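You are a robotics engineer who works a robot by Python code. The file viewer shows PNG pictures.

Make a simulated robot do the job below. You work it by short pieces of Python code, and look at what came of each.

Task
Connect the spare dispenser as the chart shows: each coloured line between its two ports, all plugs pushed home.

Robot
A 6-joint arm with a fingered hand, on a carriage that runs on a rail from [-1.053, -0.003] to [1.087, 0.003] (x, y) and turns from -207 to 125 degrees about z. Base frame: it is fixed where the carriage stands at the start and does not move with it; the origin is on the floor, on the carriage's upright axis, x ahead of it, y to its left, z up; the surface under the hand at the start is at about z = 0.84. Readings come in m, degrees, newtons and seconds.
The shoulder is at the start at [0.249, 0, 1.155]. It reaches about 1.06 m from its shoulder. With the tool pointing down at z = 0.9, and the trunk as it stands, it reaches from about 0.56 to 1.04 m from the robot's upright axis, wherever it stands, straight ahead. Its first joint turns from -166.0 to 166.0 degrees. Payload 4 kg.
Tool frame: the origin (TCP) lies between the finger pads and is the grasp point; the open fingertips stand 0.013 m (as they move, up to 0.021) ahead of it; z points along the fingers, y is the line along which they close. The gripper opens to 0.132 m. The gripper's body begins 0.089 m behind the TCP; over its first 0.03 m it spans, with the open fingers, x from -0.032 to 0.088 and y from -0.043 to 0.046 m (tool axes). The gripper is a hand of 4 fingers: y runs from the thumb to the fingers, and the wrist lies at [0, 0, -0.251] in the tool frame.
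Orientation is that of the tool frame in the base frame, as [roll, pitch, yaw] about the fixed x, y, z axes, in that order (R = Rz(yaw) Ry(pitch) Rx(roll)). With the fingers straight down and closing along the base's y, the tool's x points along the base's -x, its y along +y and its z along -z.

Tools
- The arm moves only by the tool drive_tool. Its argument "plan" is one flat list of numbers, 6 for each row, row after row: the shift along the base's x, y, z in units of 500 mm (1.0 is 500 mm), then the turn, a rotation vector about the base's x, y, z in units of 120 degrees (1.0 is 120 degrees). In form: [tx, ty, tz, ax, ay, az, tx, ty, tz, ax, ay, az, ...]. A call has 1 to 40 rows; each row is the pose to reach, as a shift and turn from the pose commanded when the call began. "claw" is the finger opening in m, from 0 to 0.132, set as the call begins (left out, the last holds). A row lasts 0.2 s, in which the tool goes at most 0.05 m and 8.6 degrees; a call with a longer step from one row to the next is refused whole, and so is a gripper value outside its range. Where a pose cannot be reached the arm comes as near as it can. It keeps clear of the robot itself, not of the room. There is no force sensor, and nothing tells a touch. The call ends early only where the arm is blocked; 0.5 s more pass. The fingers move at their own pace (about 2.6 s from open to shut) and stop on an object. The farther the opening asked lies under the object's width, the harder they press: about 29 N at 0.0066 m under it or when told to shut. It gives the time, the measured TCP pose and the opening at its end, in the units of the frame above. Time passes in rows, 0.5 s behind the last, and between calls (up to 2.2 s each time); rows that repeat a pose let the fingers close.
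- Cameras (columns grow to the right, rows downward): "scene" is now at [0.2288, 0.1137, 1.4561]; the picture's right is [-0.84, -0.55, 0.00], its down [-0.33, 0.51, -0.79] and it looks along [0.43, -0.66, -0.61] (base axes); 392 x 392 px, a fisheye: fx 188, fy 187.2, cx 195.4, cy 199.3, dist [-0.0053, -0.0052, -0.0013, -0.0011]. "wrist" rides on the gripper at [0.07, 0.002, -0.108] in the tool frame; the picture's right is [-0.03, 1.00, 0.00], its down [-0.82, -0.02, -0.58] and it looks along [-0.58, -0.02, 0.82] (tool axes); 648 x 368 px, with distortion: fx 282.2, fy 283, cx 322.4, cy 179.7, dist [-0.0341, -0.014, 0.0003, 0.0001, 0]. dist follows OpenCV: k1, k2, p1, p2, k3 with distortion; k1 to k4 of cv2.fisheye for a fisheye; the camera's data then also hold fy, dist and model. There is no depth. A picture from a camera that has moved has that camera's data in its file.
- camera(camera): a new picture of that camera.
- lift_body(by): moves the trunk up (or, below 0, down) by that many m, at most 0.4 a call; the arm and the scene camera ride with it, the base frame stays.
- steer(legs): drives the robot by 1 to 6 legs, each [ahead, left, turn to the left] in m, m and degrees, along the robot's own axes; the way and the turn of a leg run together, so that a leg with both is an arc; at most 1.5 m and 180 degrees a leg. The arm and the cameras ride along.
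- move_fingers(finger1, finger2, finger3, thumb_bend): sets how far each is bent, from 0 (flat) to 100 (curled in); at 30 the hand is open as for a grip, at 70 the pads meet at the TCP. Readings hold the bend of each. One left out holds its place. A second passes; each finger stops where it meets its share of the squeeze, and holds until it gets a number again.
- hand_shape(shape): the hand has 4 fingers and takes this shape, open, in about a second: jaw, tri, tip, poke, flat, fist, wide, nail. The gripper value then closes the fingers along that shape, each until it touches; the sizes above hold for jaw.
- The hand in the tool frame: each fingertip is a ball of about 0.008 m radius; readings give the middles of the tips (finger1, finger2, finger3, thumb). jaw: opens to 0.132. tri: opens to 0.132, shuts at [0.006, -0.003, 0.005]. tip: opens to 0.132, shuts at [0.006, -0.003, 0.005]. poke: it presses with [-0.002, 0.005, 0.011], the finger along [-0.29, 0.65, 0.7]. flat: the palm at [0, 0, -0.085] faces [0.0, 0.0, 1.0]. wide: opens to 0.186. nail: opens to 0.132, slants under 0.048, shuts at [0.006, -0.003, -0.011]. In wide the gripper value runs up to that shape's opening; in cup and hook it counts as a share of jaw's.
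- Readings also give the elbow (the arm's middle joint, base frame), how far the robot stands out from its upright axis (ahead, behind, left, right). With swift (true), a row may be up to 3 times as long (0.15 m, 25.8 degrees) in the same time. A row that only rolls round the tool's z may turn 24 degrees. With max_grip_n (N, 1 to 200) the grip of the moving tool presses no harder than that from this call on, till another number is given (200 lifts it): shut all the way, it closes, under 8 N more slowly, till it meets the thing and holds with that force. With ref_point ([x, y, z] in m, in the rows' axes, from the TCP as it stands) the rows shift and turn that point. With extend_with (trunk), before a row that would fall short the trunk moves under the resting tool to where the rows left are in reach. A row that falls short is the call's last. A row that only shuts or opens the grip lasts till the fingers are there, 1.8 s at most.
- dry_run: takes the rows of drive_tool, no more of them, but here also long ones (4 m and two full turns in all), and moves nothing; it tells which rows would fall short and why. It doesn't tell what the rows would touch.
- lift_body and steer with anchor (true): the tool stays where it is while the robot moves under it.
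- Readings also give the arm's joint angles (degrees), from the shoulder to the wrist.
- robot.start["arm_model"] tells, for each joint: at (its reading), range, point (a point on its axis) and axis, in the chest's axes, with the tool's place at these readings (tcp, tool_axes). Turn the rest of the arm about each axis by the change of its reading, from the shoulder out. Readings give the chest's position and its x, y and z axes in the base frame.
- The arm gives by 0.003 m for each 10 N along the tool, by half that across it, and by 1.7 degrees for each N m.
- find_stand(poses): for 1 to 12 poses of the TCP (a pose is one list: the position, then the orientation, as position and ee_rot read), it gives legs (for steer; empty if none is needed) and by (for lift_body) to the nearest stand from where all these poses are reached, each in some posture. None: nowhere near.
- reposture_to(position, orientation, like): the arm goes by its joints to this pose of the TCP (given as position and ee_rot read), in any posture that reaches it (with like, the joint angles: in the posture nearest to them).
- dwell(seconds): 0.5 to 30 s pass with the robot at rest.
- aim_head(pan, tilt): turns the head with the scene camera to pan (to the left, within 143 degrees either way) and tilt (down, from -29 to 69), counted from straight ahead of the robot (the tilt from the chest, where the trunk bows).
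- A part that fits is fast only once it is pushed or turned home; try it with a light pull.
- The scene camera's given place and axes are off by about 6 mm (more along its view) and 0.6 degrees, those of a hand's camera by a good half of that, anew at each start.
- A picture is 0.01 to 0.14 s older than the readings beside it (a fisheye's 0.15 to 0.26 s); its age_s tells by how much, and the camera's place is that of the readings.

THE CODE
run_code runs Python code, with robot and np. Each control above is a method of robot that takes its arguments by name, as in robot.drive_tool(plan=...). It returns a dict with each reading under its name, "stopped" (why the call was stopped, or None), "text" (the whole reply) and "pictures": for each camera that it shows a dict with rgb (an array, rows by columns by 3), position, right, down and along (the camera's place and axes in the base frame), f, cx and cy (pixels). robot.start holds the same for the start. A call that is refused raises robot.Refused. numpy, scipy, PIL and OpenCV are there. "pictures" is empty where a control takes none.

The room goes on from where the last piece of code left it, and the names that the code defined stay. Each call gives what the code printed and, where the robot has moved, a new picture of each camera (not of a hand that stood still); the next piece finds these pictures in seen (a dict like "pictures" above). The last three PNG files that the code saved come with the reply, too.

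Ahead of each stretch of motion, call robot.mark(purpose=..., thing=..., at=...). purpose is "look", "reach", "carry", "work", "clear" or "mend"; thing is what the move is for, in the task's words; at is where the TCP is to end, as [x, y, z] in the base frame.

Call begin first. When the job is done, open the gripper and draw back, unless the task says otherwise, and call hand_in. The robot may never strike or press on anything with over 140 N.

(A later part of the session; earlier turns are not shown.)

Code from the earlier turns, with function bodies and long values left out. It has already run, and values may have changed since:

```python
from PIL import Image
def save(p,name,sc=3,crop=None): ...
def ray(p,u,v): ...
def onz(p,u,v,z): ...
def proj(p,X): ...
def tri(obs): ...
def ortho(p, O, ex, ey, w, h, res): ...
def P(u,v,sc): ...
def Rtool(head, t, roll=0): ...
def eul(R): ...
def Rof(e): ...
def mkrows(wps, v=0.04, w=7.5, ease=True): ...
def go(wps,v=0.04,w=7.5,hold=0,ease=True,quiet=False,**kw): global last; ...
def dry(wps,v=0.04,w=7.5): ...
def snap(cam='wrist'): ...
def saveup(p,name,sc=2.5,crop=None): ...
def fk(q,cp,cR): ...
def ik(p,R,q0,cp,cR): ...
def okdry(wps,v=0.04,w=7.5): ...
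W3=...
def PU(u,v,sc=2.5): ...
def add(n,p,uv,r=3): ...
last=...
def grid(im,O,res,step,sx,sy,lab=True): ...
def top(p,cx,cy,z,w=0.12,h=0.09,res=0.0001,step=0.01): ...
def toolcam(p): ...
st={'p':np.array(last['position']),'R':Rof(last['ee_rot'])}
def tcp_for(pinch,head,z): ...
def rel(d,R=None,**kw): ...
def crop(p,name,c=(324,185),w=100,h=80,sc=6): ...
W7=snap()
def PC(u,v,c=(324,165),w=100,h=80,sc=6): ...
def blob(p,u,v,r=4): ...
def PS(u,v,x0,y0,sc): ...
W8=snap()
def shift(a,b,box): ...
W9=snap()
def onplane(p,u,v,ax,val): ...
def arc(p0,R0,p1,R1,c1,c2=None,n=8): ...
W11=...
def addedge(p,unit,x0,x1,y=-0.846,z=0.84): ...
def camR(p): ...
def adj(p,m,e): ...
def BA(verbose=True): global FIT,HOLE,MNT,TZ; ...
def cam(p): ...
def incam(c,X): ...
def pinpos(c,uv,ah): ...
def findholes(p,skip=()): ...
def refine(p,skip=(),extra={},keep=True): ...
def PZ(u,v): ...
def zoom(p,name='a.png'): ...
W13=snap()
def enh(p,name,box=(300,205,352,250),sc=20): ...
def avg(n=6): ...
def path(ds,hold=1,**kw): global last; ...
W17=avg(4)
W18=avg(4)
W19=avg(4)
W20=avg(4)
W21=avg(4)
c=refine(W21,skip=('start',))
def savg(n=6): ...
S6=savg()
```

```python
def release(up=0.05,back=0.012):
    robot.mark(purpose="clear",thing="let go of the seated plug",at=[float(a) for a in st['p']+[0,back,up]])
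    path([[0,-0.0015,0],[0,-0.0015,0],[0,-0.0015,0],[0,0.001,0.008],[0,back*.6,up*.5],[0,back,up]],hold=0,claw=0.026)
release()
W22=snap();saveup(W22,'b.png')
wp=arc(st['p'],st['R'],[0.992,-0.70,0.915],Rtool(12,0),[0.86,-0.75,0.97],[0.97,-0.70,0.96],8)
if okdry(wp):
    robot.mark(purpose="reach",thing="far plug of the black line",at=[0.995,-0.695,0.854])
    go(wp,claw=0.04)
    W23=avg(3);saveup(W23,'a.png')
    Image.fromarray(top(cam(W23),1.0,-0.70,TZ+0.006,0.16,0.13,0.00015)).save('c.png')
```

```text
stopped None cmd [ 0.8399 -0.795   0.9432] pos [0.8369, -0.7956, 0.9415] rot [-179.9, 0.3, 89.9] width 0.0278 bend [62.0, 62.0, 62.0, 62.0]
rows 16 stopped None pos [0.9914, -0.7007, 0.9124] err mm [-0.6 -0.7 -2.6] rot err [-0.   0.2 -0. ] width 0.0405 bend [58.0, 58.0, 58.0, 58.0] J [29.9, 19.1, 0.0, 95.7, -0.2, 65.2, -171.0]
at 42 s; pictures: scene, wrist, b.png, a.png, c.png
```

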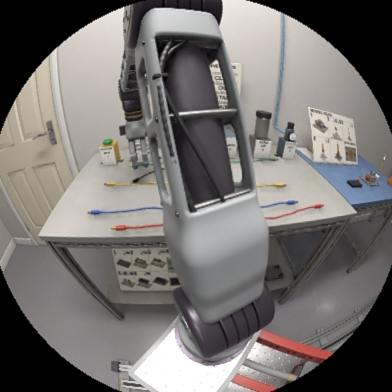

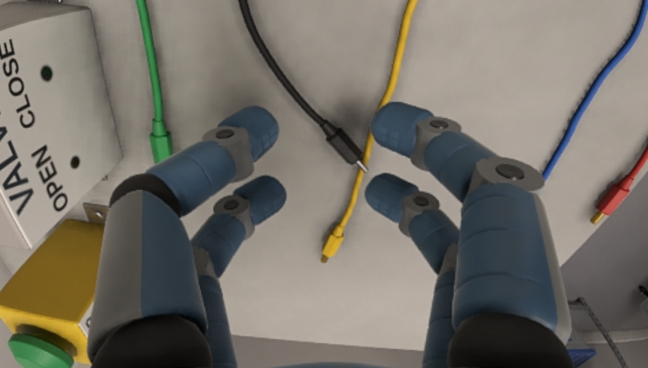

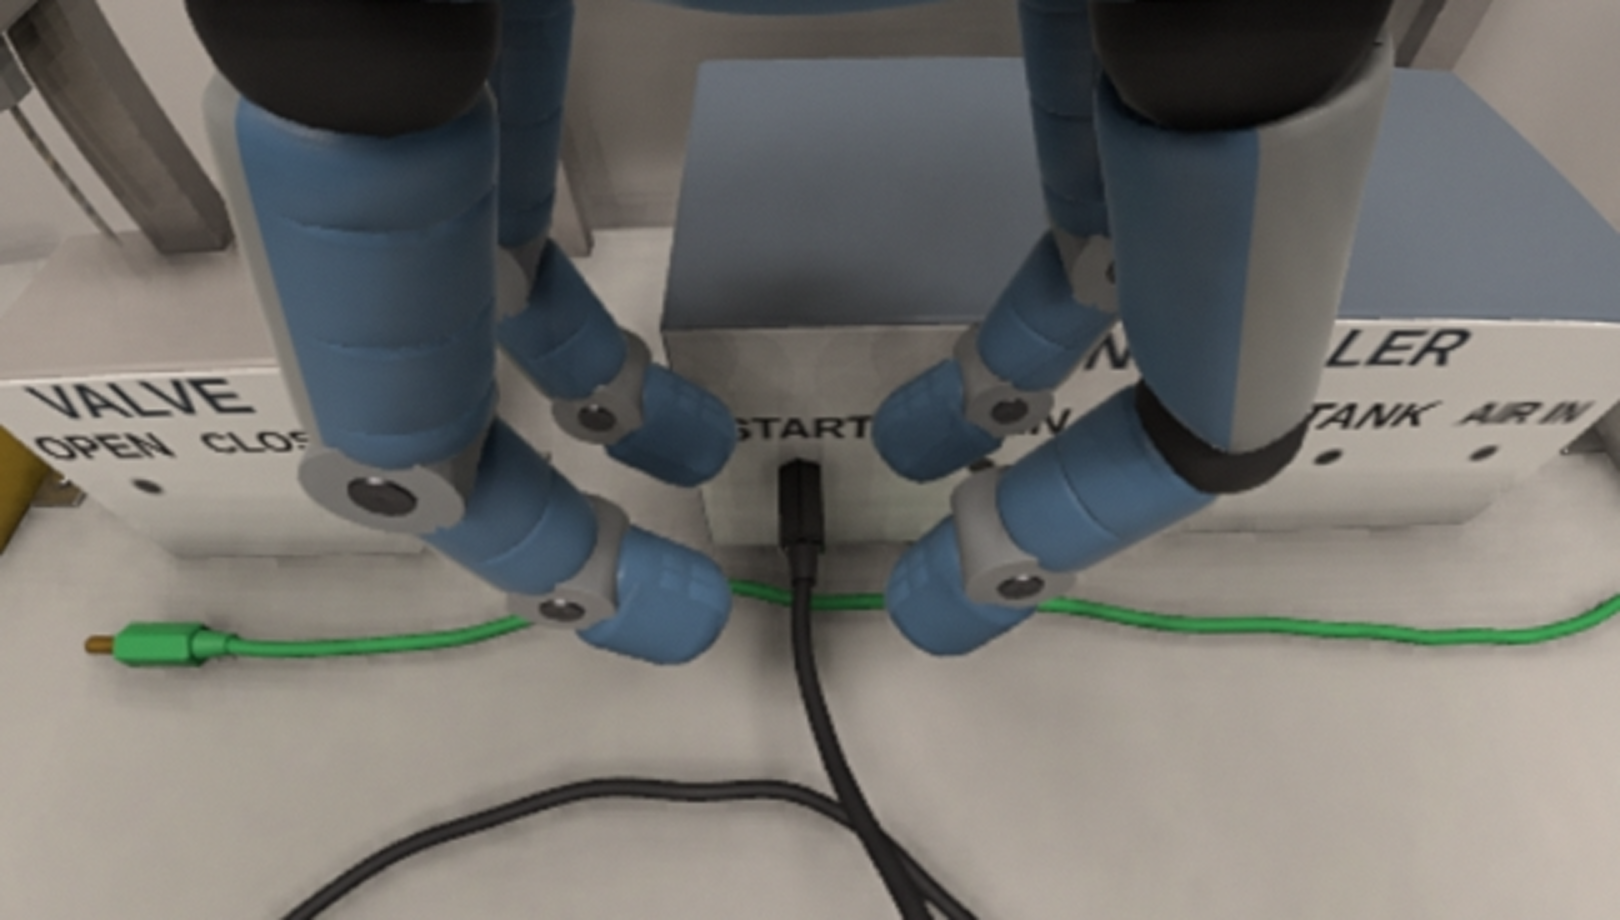

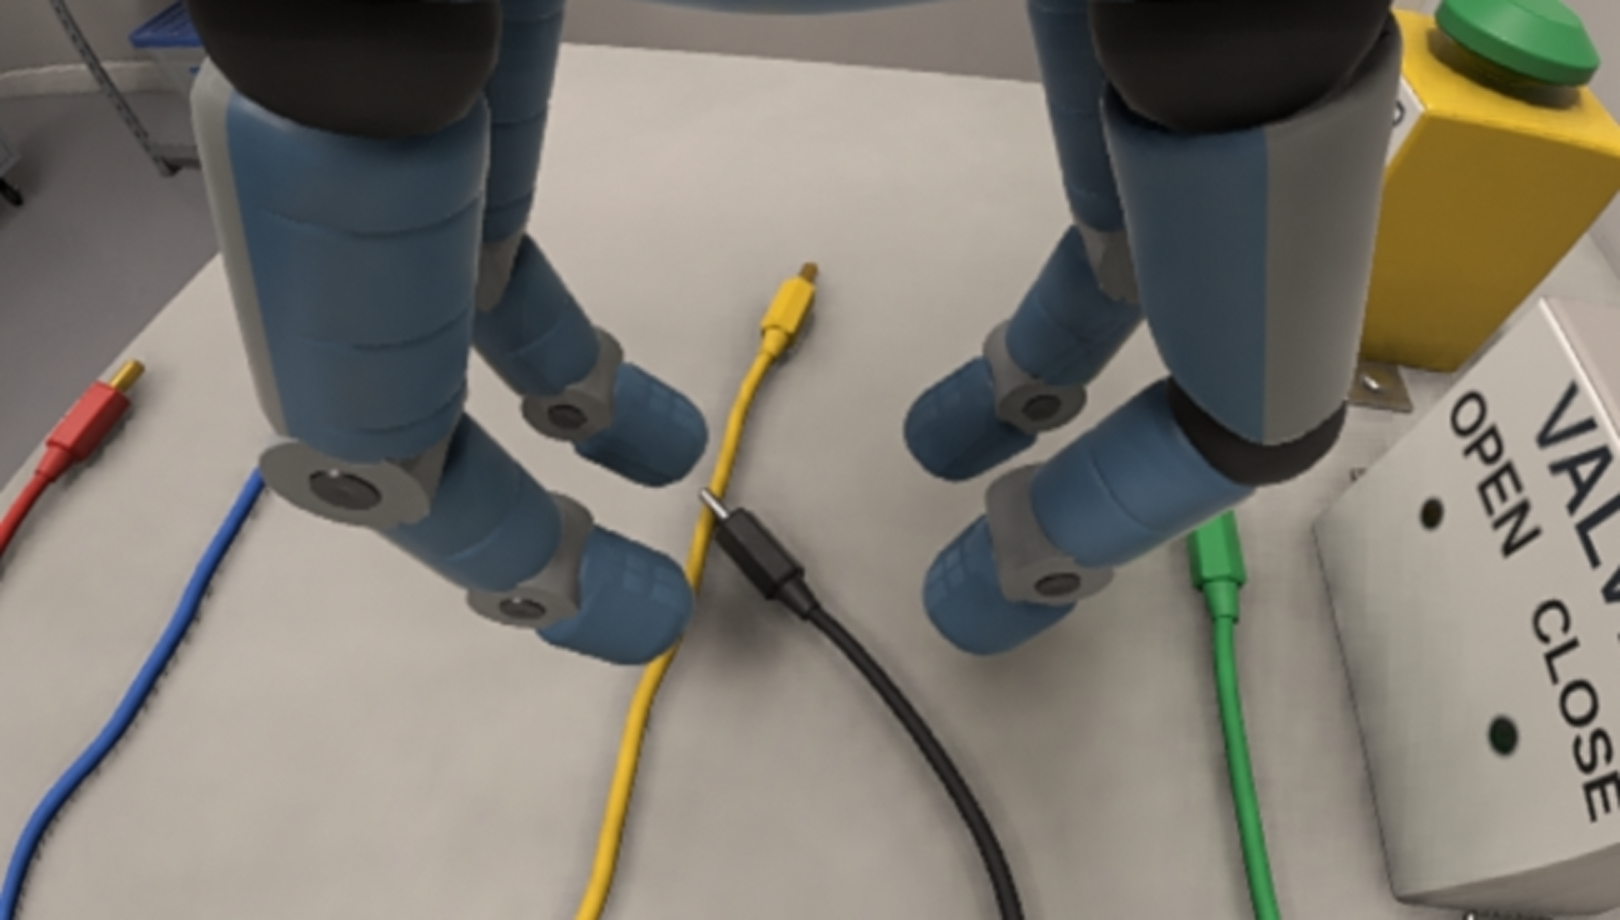

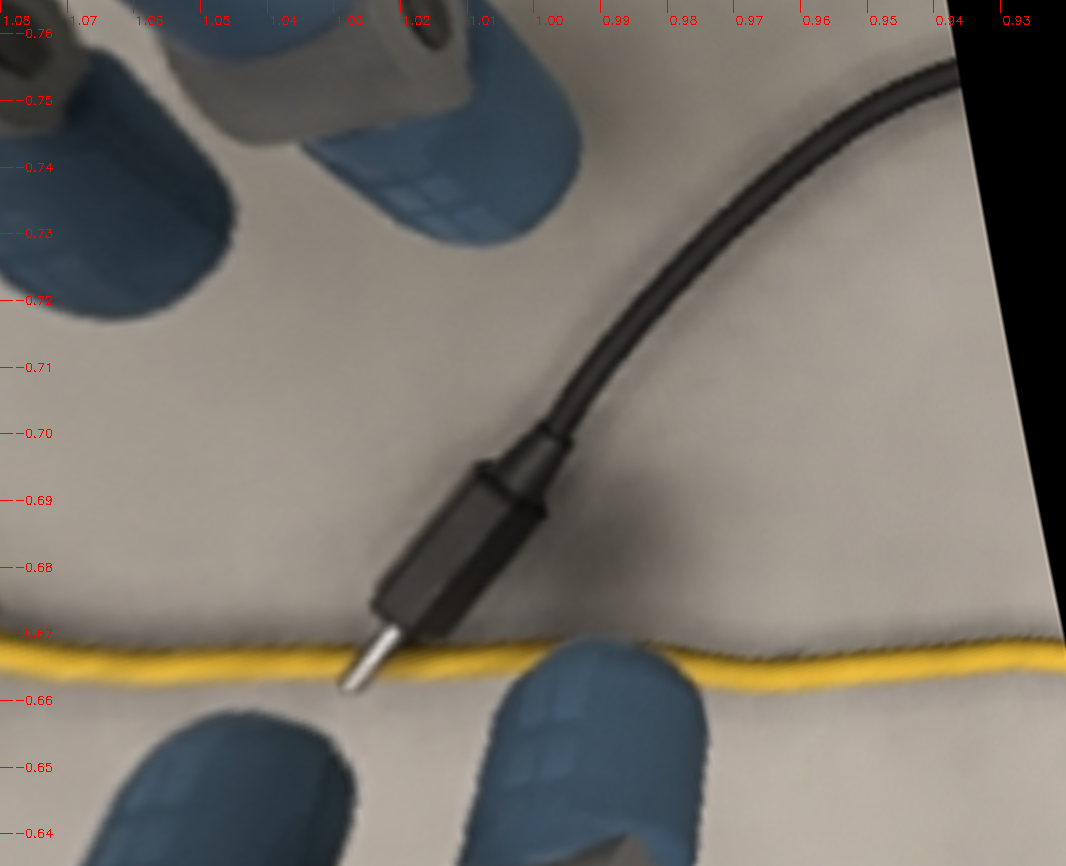

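```python
refine(W22,skip=('start',));refine(W23,skip=('start',))
BA(False);print(MNT[:3]*1000,np.degrees(MNT[3:]),TZ,HOLE['trig'],HOLE['start'],HOLE['reg'])
c9=cam(W9);c8=cam(W8)
Xf=onplane(c9,*PC(592,285),2,TZ+0.008);Xr=onplane(c9,*PC(592,675),2,TZ+0.008)
print(Xf,Xr,np.linalg.norm(Xf-Xr),np.degrees(np.arctan2(*(Xf-Xr)[1::-1])),'cam over table',c9['position'][2]-TZ,c8['position'][2]-TZ,cam(W7)['position'][2]-TZ)
PF=incam(c9,Xf);PR=incam(c9,Xr)
def handpts(c): return c['position']+camR(c)@PF,c['position']+camR(c)@PR
for p in (W8,W13,W17,W18,W23):
    a,b=handpts(cam(p));print(a,np.degrees(np.arctan2(*(a-b)[1::-1])),cam(p)['position'])
print(st['p'])
Image.fromarray(top(cam(W23),1.0,-0.70,TZ+0.006,0.12,0.10,0.0001)).save('c.png')
```

```text
holes {'vopen': 0.972, 'ctank': 0.98, 'cair': 0.973} res px [-0. -0.  0.  0. -0. -0.] corr [-0.7  0.2 -0.1] [ 0.01  0.04 -0.02]
holes {'vopen': 0.986, 'vclose': 0.984} res px [ 0.1  0.1 -0.1 -0.1] corr [-0.6 -0.3  0.6] [-0.02  0.01 -0.  ]
[-1.377   0.1682  1.2723] [-0.0376  0.0481  0.0932] 0.8405085308037114 [ 1.1641 -0.8432  0.8835] [ 0.8382 -0.8436  0.8835] [ 0.323  -0.8448  0.8835]
[ 0.3851 -0.7677  0.8485] [ 0.4208 -0.7636  0.8485] 0.035905125264250305 -173.47388677625523 cam over table 0.11926715684005429 0.12082234081915189 0.12233674069649425
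[ 0.3857 -0.7679  0.8502] -173.49755759230547 [ 0.4748 -0.7567  0.9613]
[ 0.8401 -0.8144  0.8868] -91.36763386004208 [ 0.8415 -0.7245  0.9979]
[ 0.8374 -0.8138  0.8873] -91.33404201248818 [ 0.8386 -0.7239  0.9984]
[ 0.8378 -0.8188  0.8875] -91.35008748128331 [ 0.8393 -0.7293  0.9989]
[ 1.0099 -0.6978  0.9083] 10.728622270553998 [ 0.9227 -0.7152  1.0201]
[ 0.992 -0.7    0.915]
at 42 s; pictures: c.png
```

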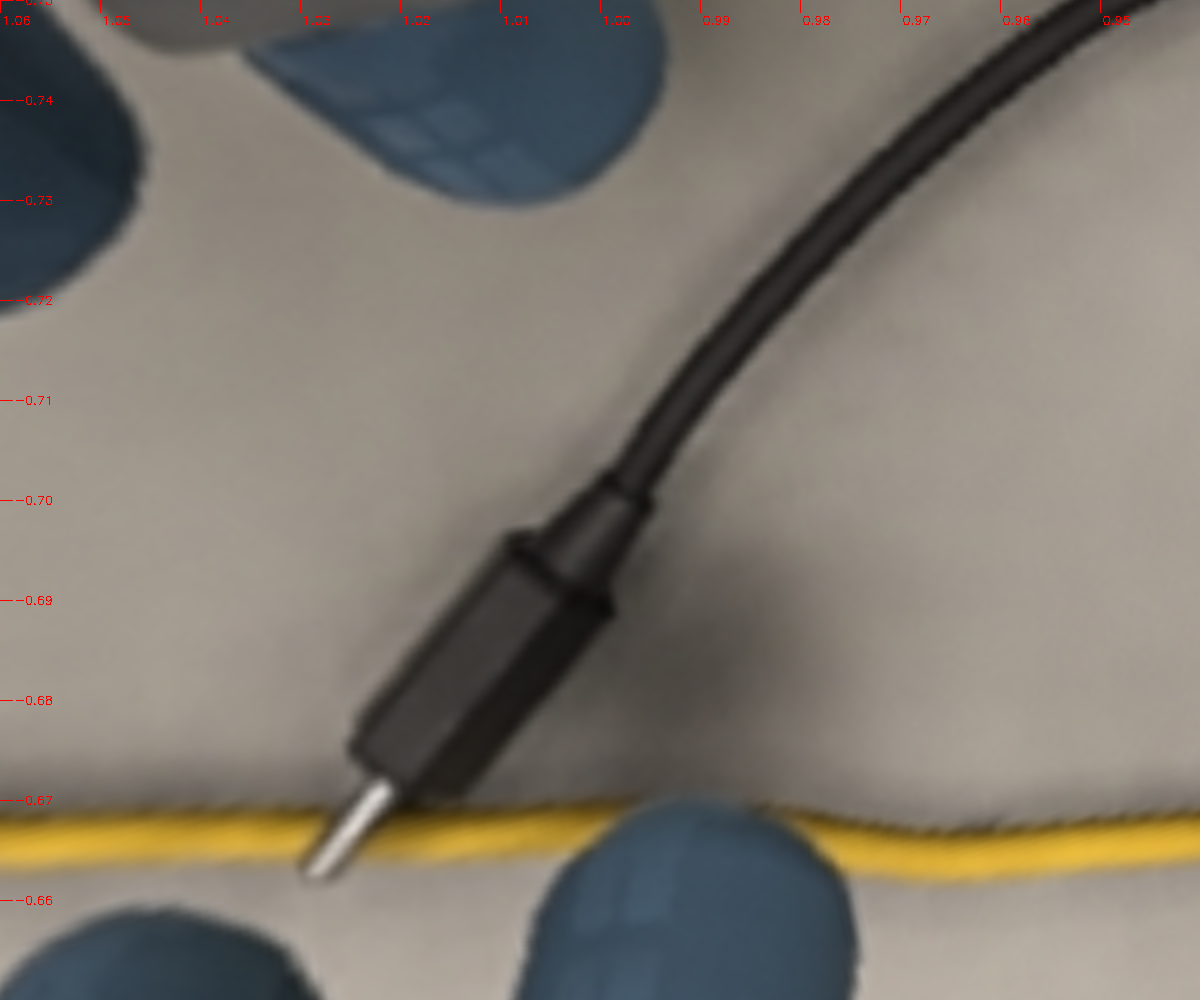

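```python
def hv(h): h=np.radians(h);return np.array([np.cos(h),np.sin(h),0]),np.array([-np.sin(h),np.cos(h),0])
def aim(p,pinch,head,oldhead):
    # commanded TCP that brings the front pinch point (as seen in view p) to `pinch`, with the tool heading `head`
    a,b=handpts(cam(p));nom=st['p']+0.018*hv(oldhead)[0]
    return np.array(pinch)-(a-nom)-0.018*hv(head)[0]
f,n=hv(10)
tgt=aim(W23,np.array([0.9955,-0.678,0.851])-0.034*n,10,12);print(tgt)
go([(tgt+[0,0,0.02],Rtool(10,0)),(tgt,Rtool(10,0))],v=0.015,claw=0.052,hold=1)
W24=avg(3);refine(W24,skip=('start',));print(handpts(cam(W24)));crop(W24,'a.png',(324,150),150,110,4)
Image.fromarray(top(cam(W24),1.0,-0.70,TZ+0.006,0.12,0.12,0.00012)).save('c.png')
```

```text
[ 0.9833 -0.713   0.8577]
rows 7 stopped None pos [0.983, -0.7135, 0.8558] err mm [-0.3 -0.5 -1.9] rot err [-0.   0.1  0.2] width 0.052 bend [55.0, 54.0, 54.0, 54.0] J [31.4, 23.2, 0.0, 98.7, -0.2, 58.1, -170.7]
holes {'vopen': 0.977} res px [-0.1 -0. ] corr [-1.5 -2.2  0.4] [-0.02  0.01 -0.05]
(array([ 1.0004, -0.7129,  0.8504]), array([ 0.9649, -0.7184,  0.8505]))
at 44 s; pictures: scene, wrist, a.png, c.png
```

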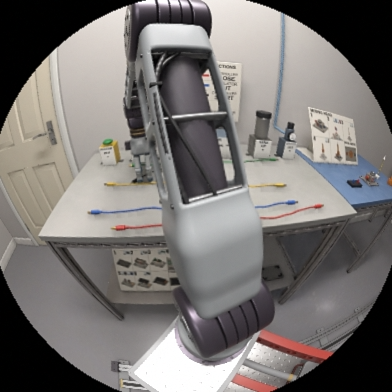

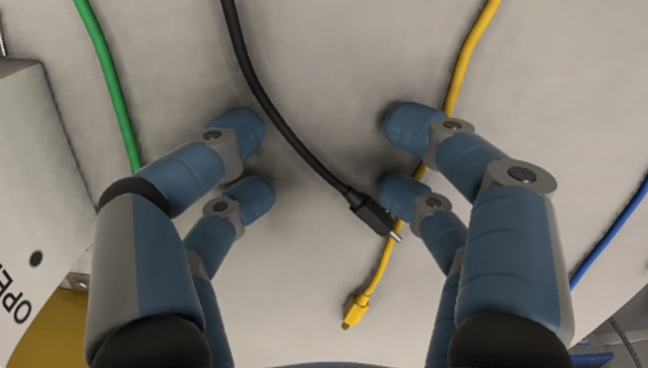

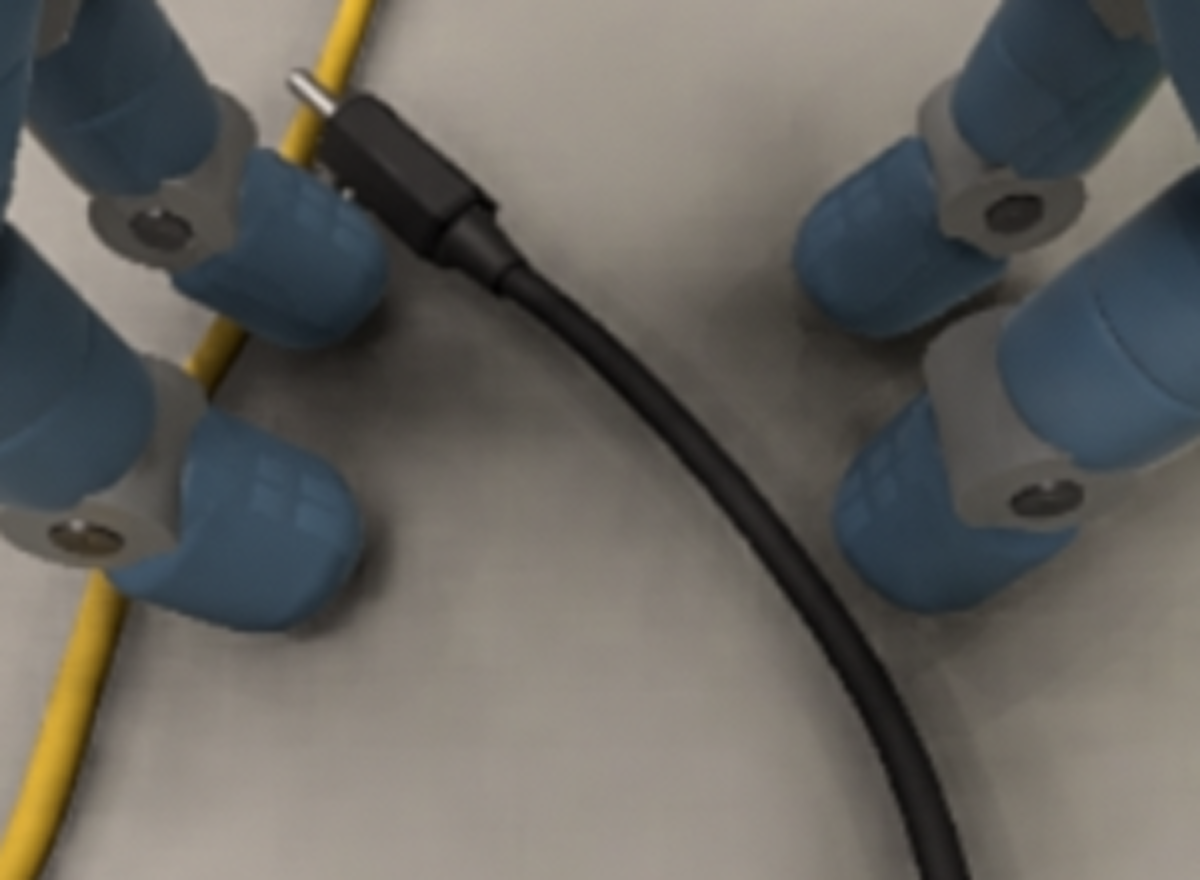

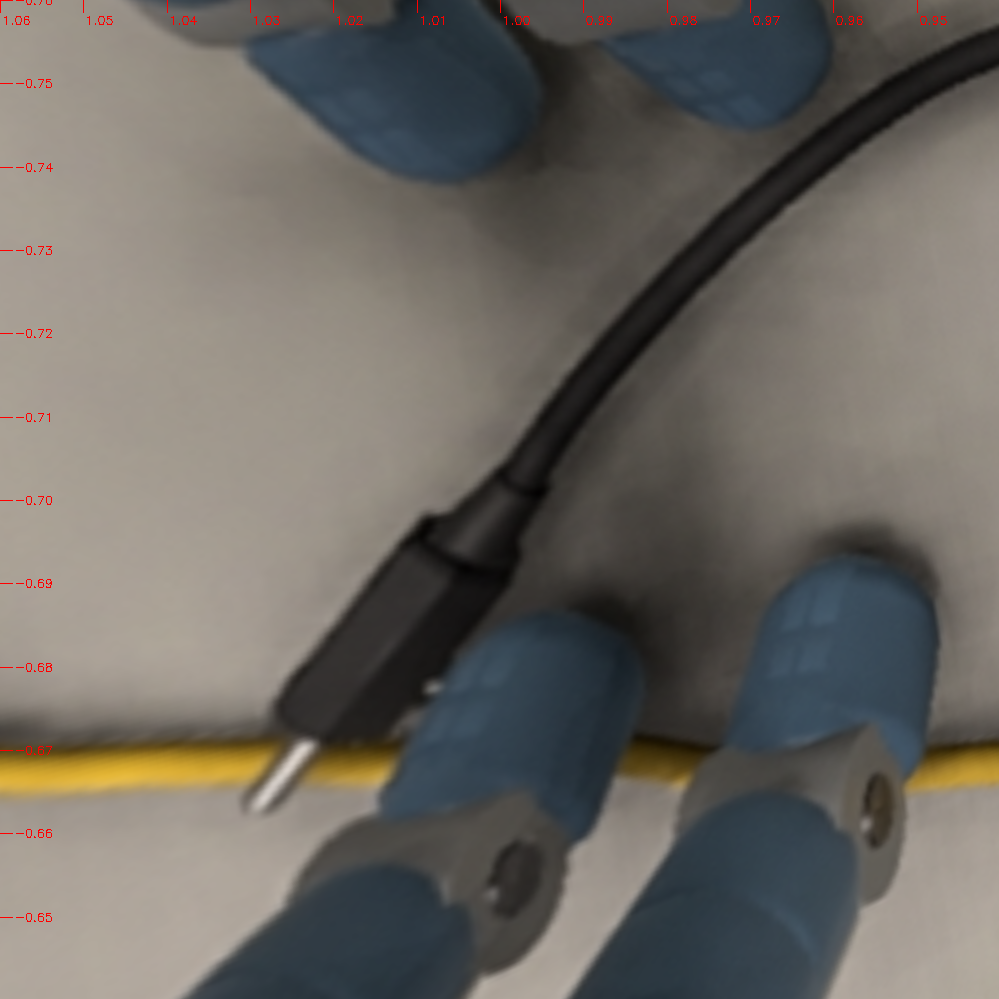

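```python
f,n=hv(10)
D=0.017*n+0.004*f+[0,0,0.0003]
path([D*k for k in (0.3,0.6,0.85,1)],hold=1,claw=0.016)
W25=avg(3);refine(W25,skip=('start',));print(handpts(cam(W25)),last['fingertips']);crop(W25,'a.png',(324,165))
Image.fromarray(top(cam(W25),1.0,-0.70,TZ+0.006,0.12,0.10,0.00012)).save('c.png')
```

```text
stopped None cmd [ 0.9843 -0.6956  0.858 ] pos [0.9831, -0.6974, 0.8553] rot [-179.9, -0.1, -169.8] width 0.0145 bend [70.0, 70.0, 70.0, 66.0]
holes {} res px [] corr [0. 0. 0.] [0. 0. 0.]
(array([ 1.0024, -0.6918,  0.8516]), array([ 0.967 , -0.6974,  0.8517])) [[0.0179, 0.0085, 0.0031], [-0.0179, 0.0099, 0.0034], [-0.0177, -0.0089, 0.0025], [0.019, -0.0112, 0.0044]]
at 45 s; pictures: scene, wrist, a.png, c.png
```

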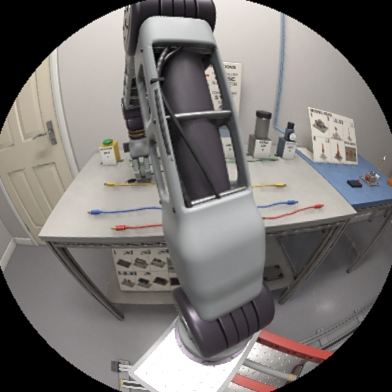

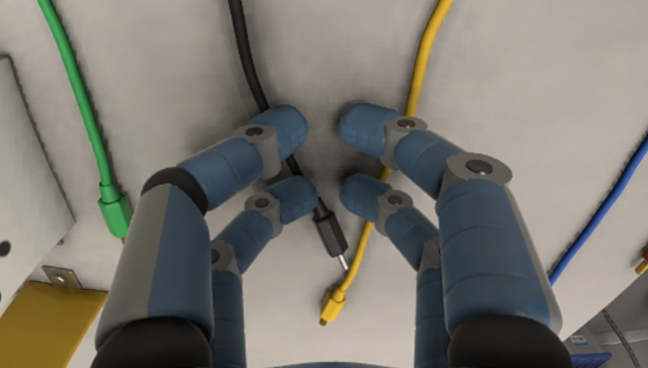

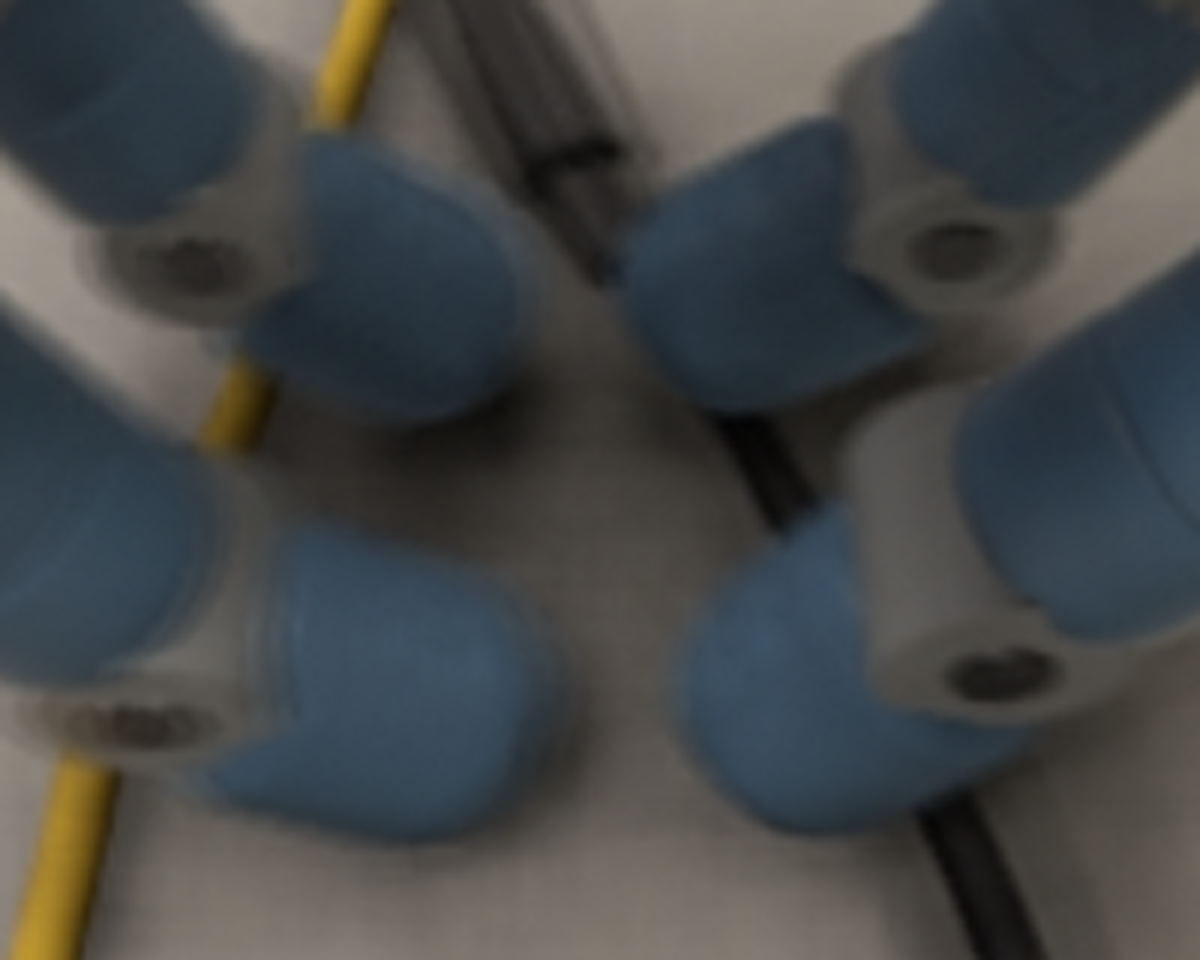

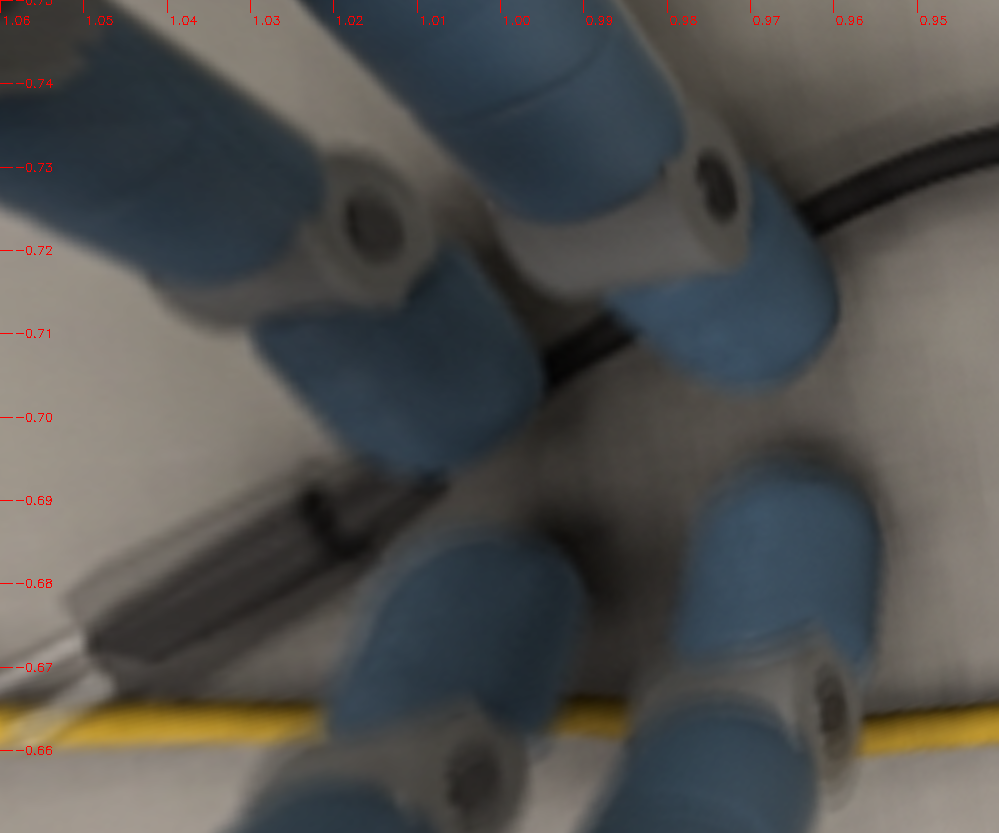

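```python
W26=avg(3);print(handpts(cam(W26)),robot.camera(camera='wrist').get('fingertips'));crop(W26,'a.png',(324,185),120,110,4.5)
Image.fromarray(top(cam(W26),1.02,-0.69,TZ+0.006,0.12,0.09,0.0001)).save('c.png')
```

```text
(array([ 1.0034, -0.6911,  0.8534]), array([ 0.9679, -0.6968,  0.8534])) None
at 46 s; pictures: a.png, c.png
```

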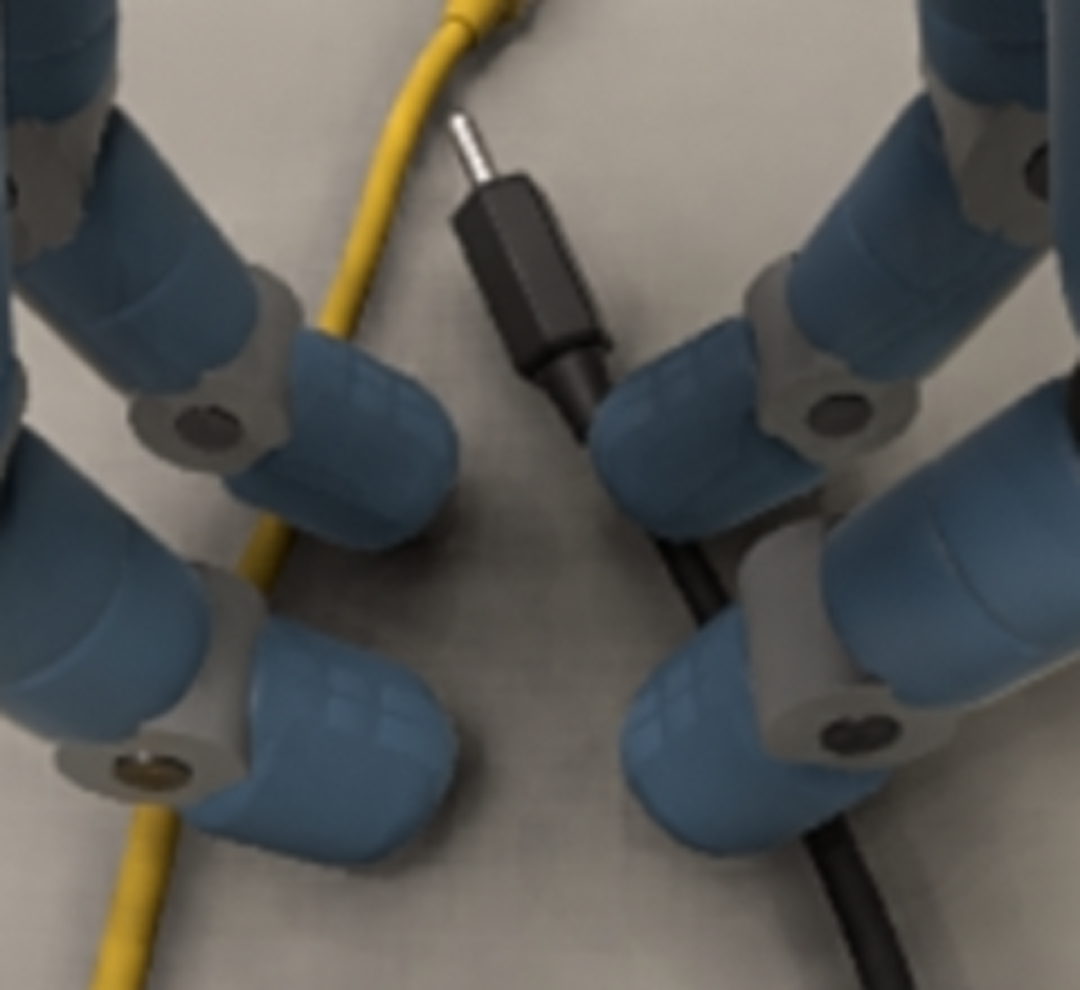

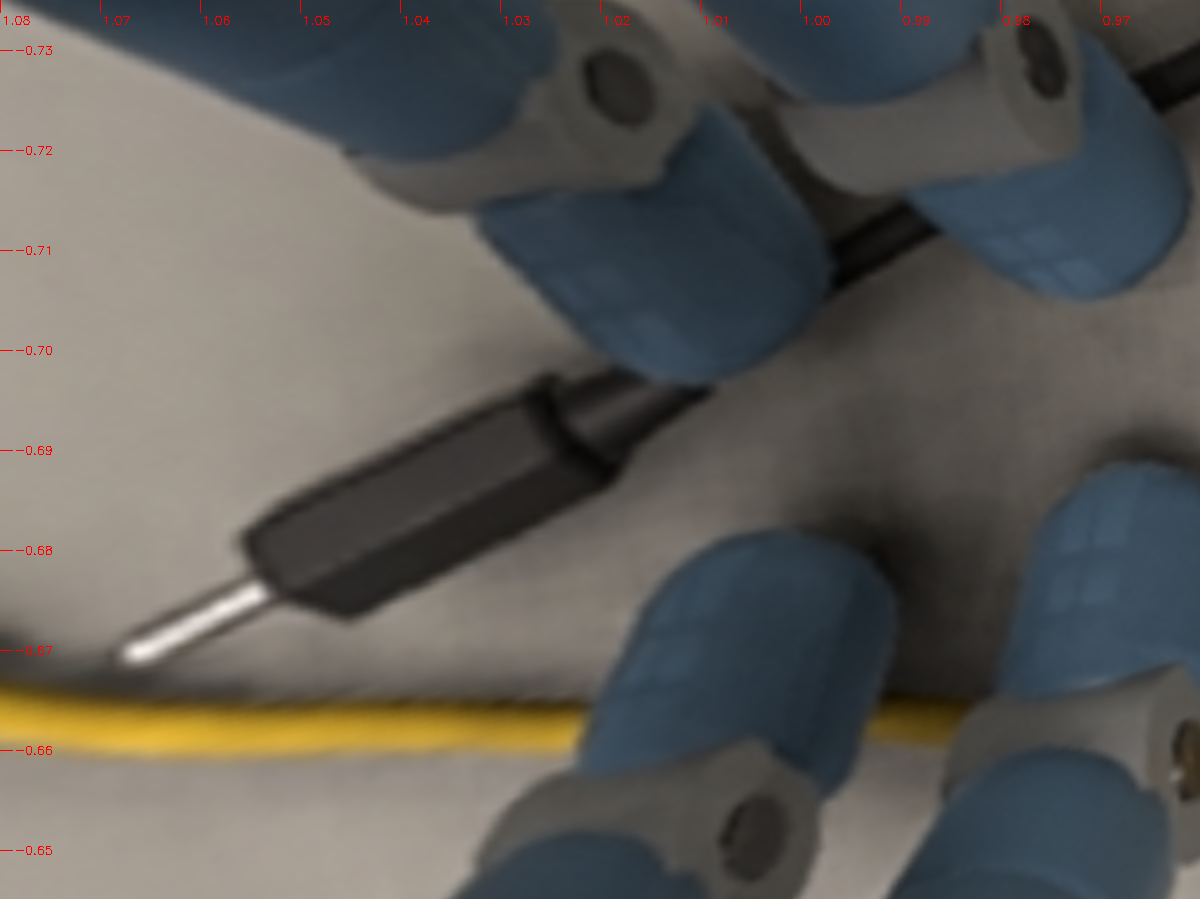

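```python
robot.mark(purpose="reach",thing="far plug of the black line",at=[1.013,-0.692,0.856])
tgt=np.array([1.031,-0.6875,0.876])-0.018*hv(14)[0]
go([(st['p']+[0,0,0.012],st['R']),(tgt,Rtool(14,0))],v=0.012,claw=0.028,hold=2)
W27=avg(3);print(handpts(cam(W27)));crop(W27,'a.png',(324,165),120,110,4.5)
Image.fromarray(top(cam(W27),1.02,-0.69,TZ+0.006,0.12,0.09,0.0001)).save('c.png')
```

```text
rows 8 stopped None pos [1.0134, -0.6932, 0.8737] err mm [-0.1 -1.3 -2.3] rot err [-0.3 -0.1 -0.2] width 0.0281 bend [62.0, 62.0, 61.0, 61.0] J [27.7, 21.0, 0.0, 99.0, 0.0, 59.7, -170.6]
(array([ 1.0328, -0.6882,  0.8698]), array([ 0.9977, -0.6961,  0.8697]))
at 48 s; pictures: scene, wrist, a.png, c.png
```

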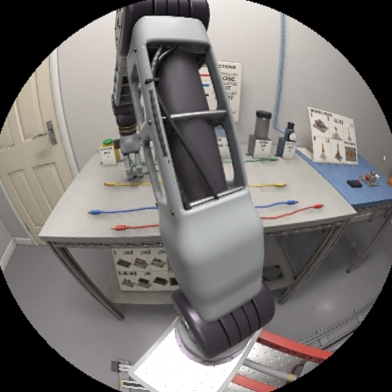

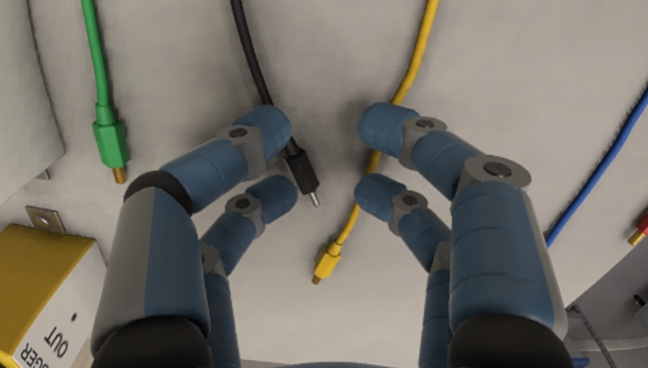

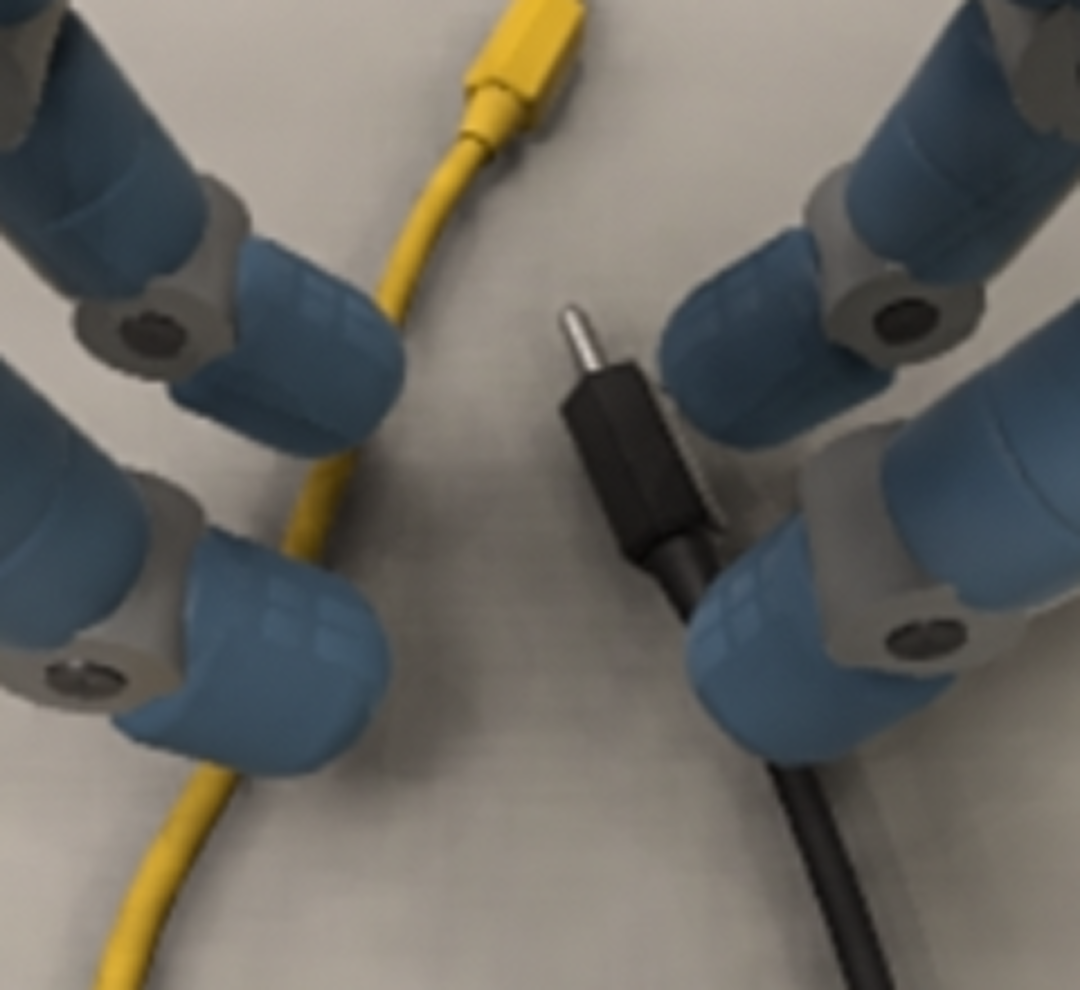

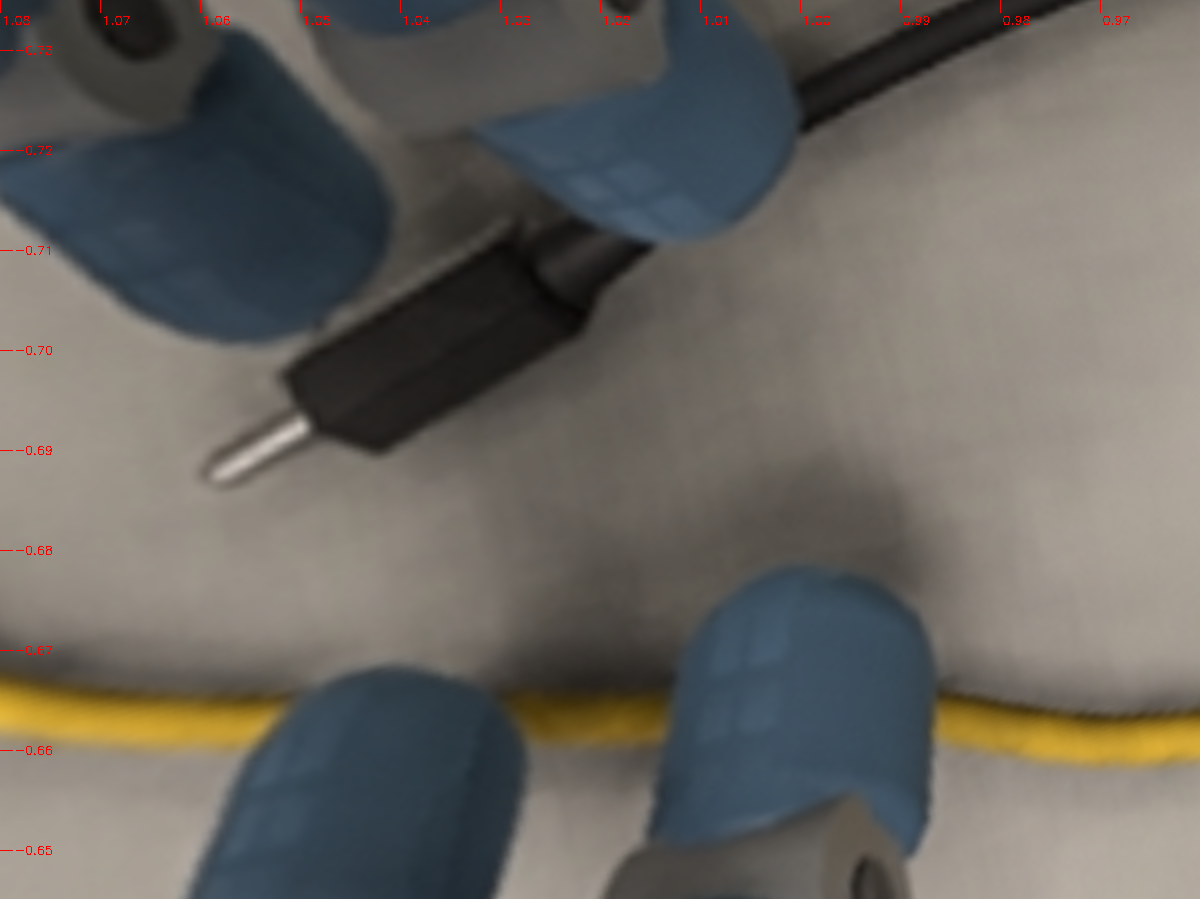

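```python
f,n=hv(14)
tgt=aim(W27,np.array([1.0323,-0.703,0.8498])-0.002*n,14,14);print(tgt)
go([(np.r_[tgt[:2],st['p'][2]-0.002],st['R']),(tgt,st['R'])],v=0.01,claw=0.034,hold=1)
W28=avg(2);print(handpts(cam(W28)));crop(W28,'a.png',(324,165),120,110,4.5)
rel([0,0,0.0],hold=5,claw=0.0)
W29=snap();W29=avg(2);print(handpts(cam(W29)),last['fingertips']);crop(W29,'b.png',(324,165))
```

```text
[ 1.0135 -0.7086  0.856 ]
rows 6 stopped None pos [1.0126, -0.7093, 0.8534] err mm [-0.9 -0.7 -2.6] rot err [-0.3 -0.1 -0.2] width 0.034 bend [60.0, 60.0, 60.0, 60.0] J [28.3, 23.9, 0.0, 97.8, 0.0, 58.1, -171.3]
(array([ 1.032 , -0.7041,  0.8506]), array([ 0.997 , -0.7119,  0.8506]))
rows 6 stopped None pos [1.0129, -0.7087, 0.8556] err mm [-0.6 -0.1 -0.4] rot err [-0.3 -0.1 -0.2] width 0.0 bend [69.0, 69.0, 71.0, 70.0] J [28.3, 23.8, 0.0, 97.7, 0.0, 58.2, -171.3]
(array([ 1.0345, -0.704 ,  0.8513]), array([ 0.9995, -0.7118,  0.8514])) [[0.0178, 0.0092, 0.006], [-0.0178, 0.0113, 0.0033], [-0.0181, -0.0085, 0.0031], [0.0185, -0.0038, 0.0057]]
at 51 s; pictures: scene, wrist, a.png, b.png
```

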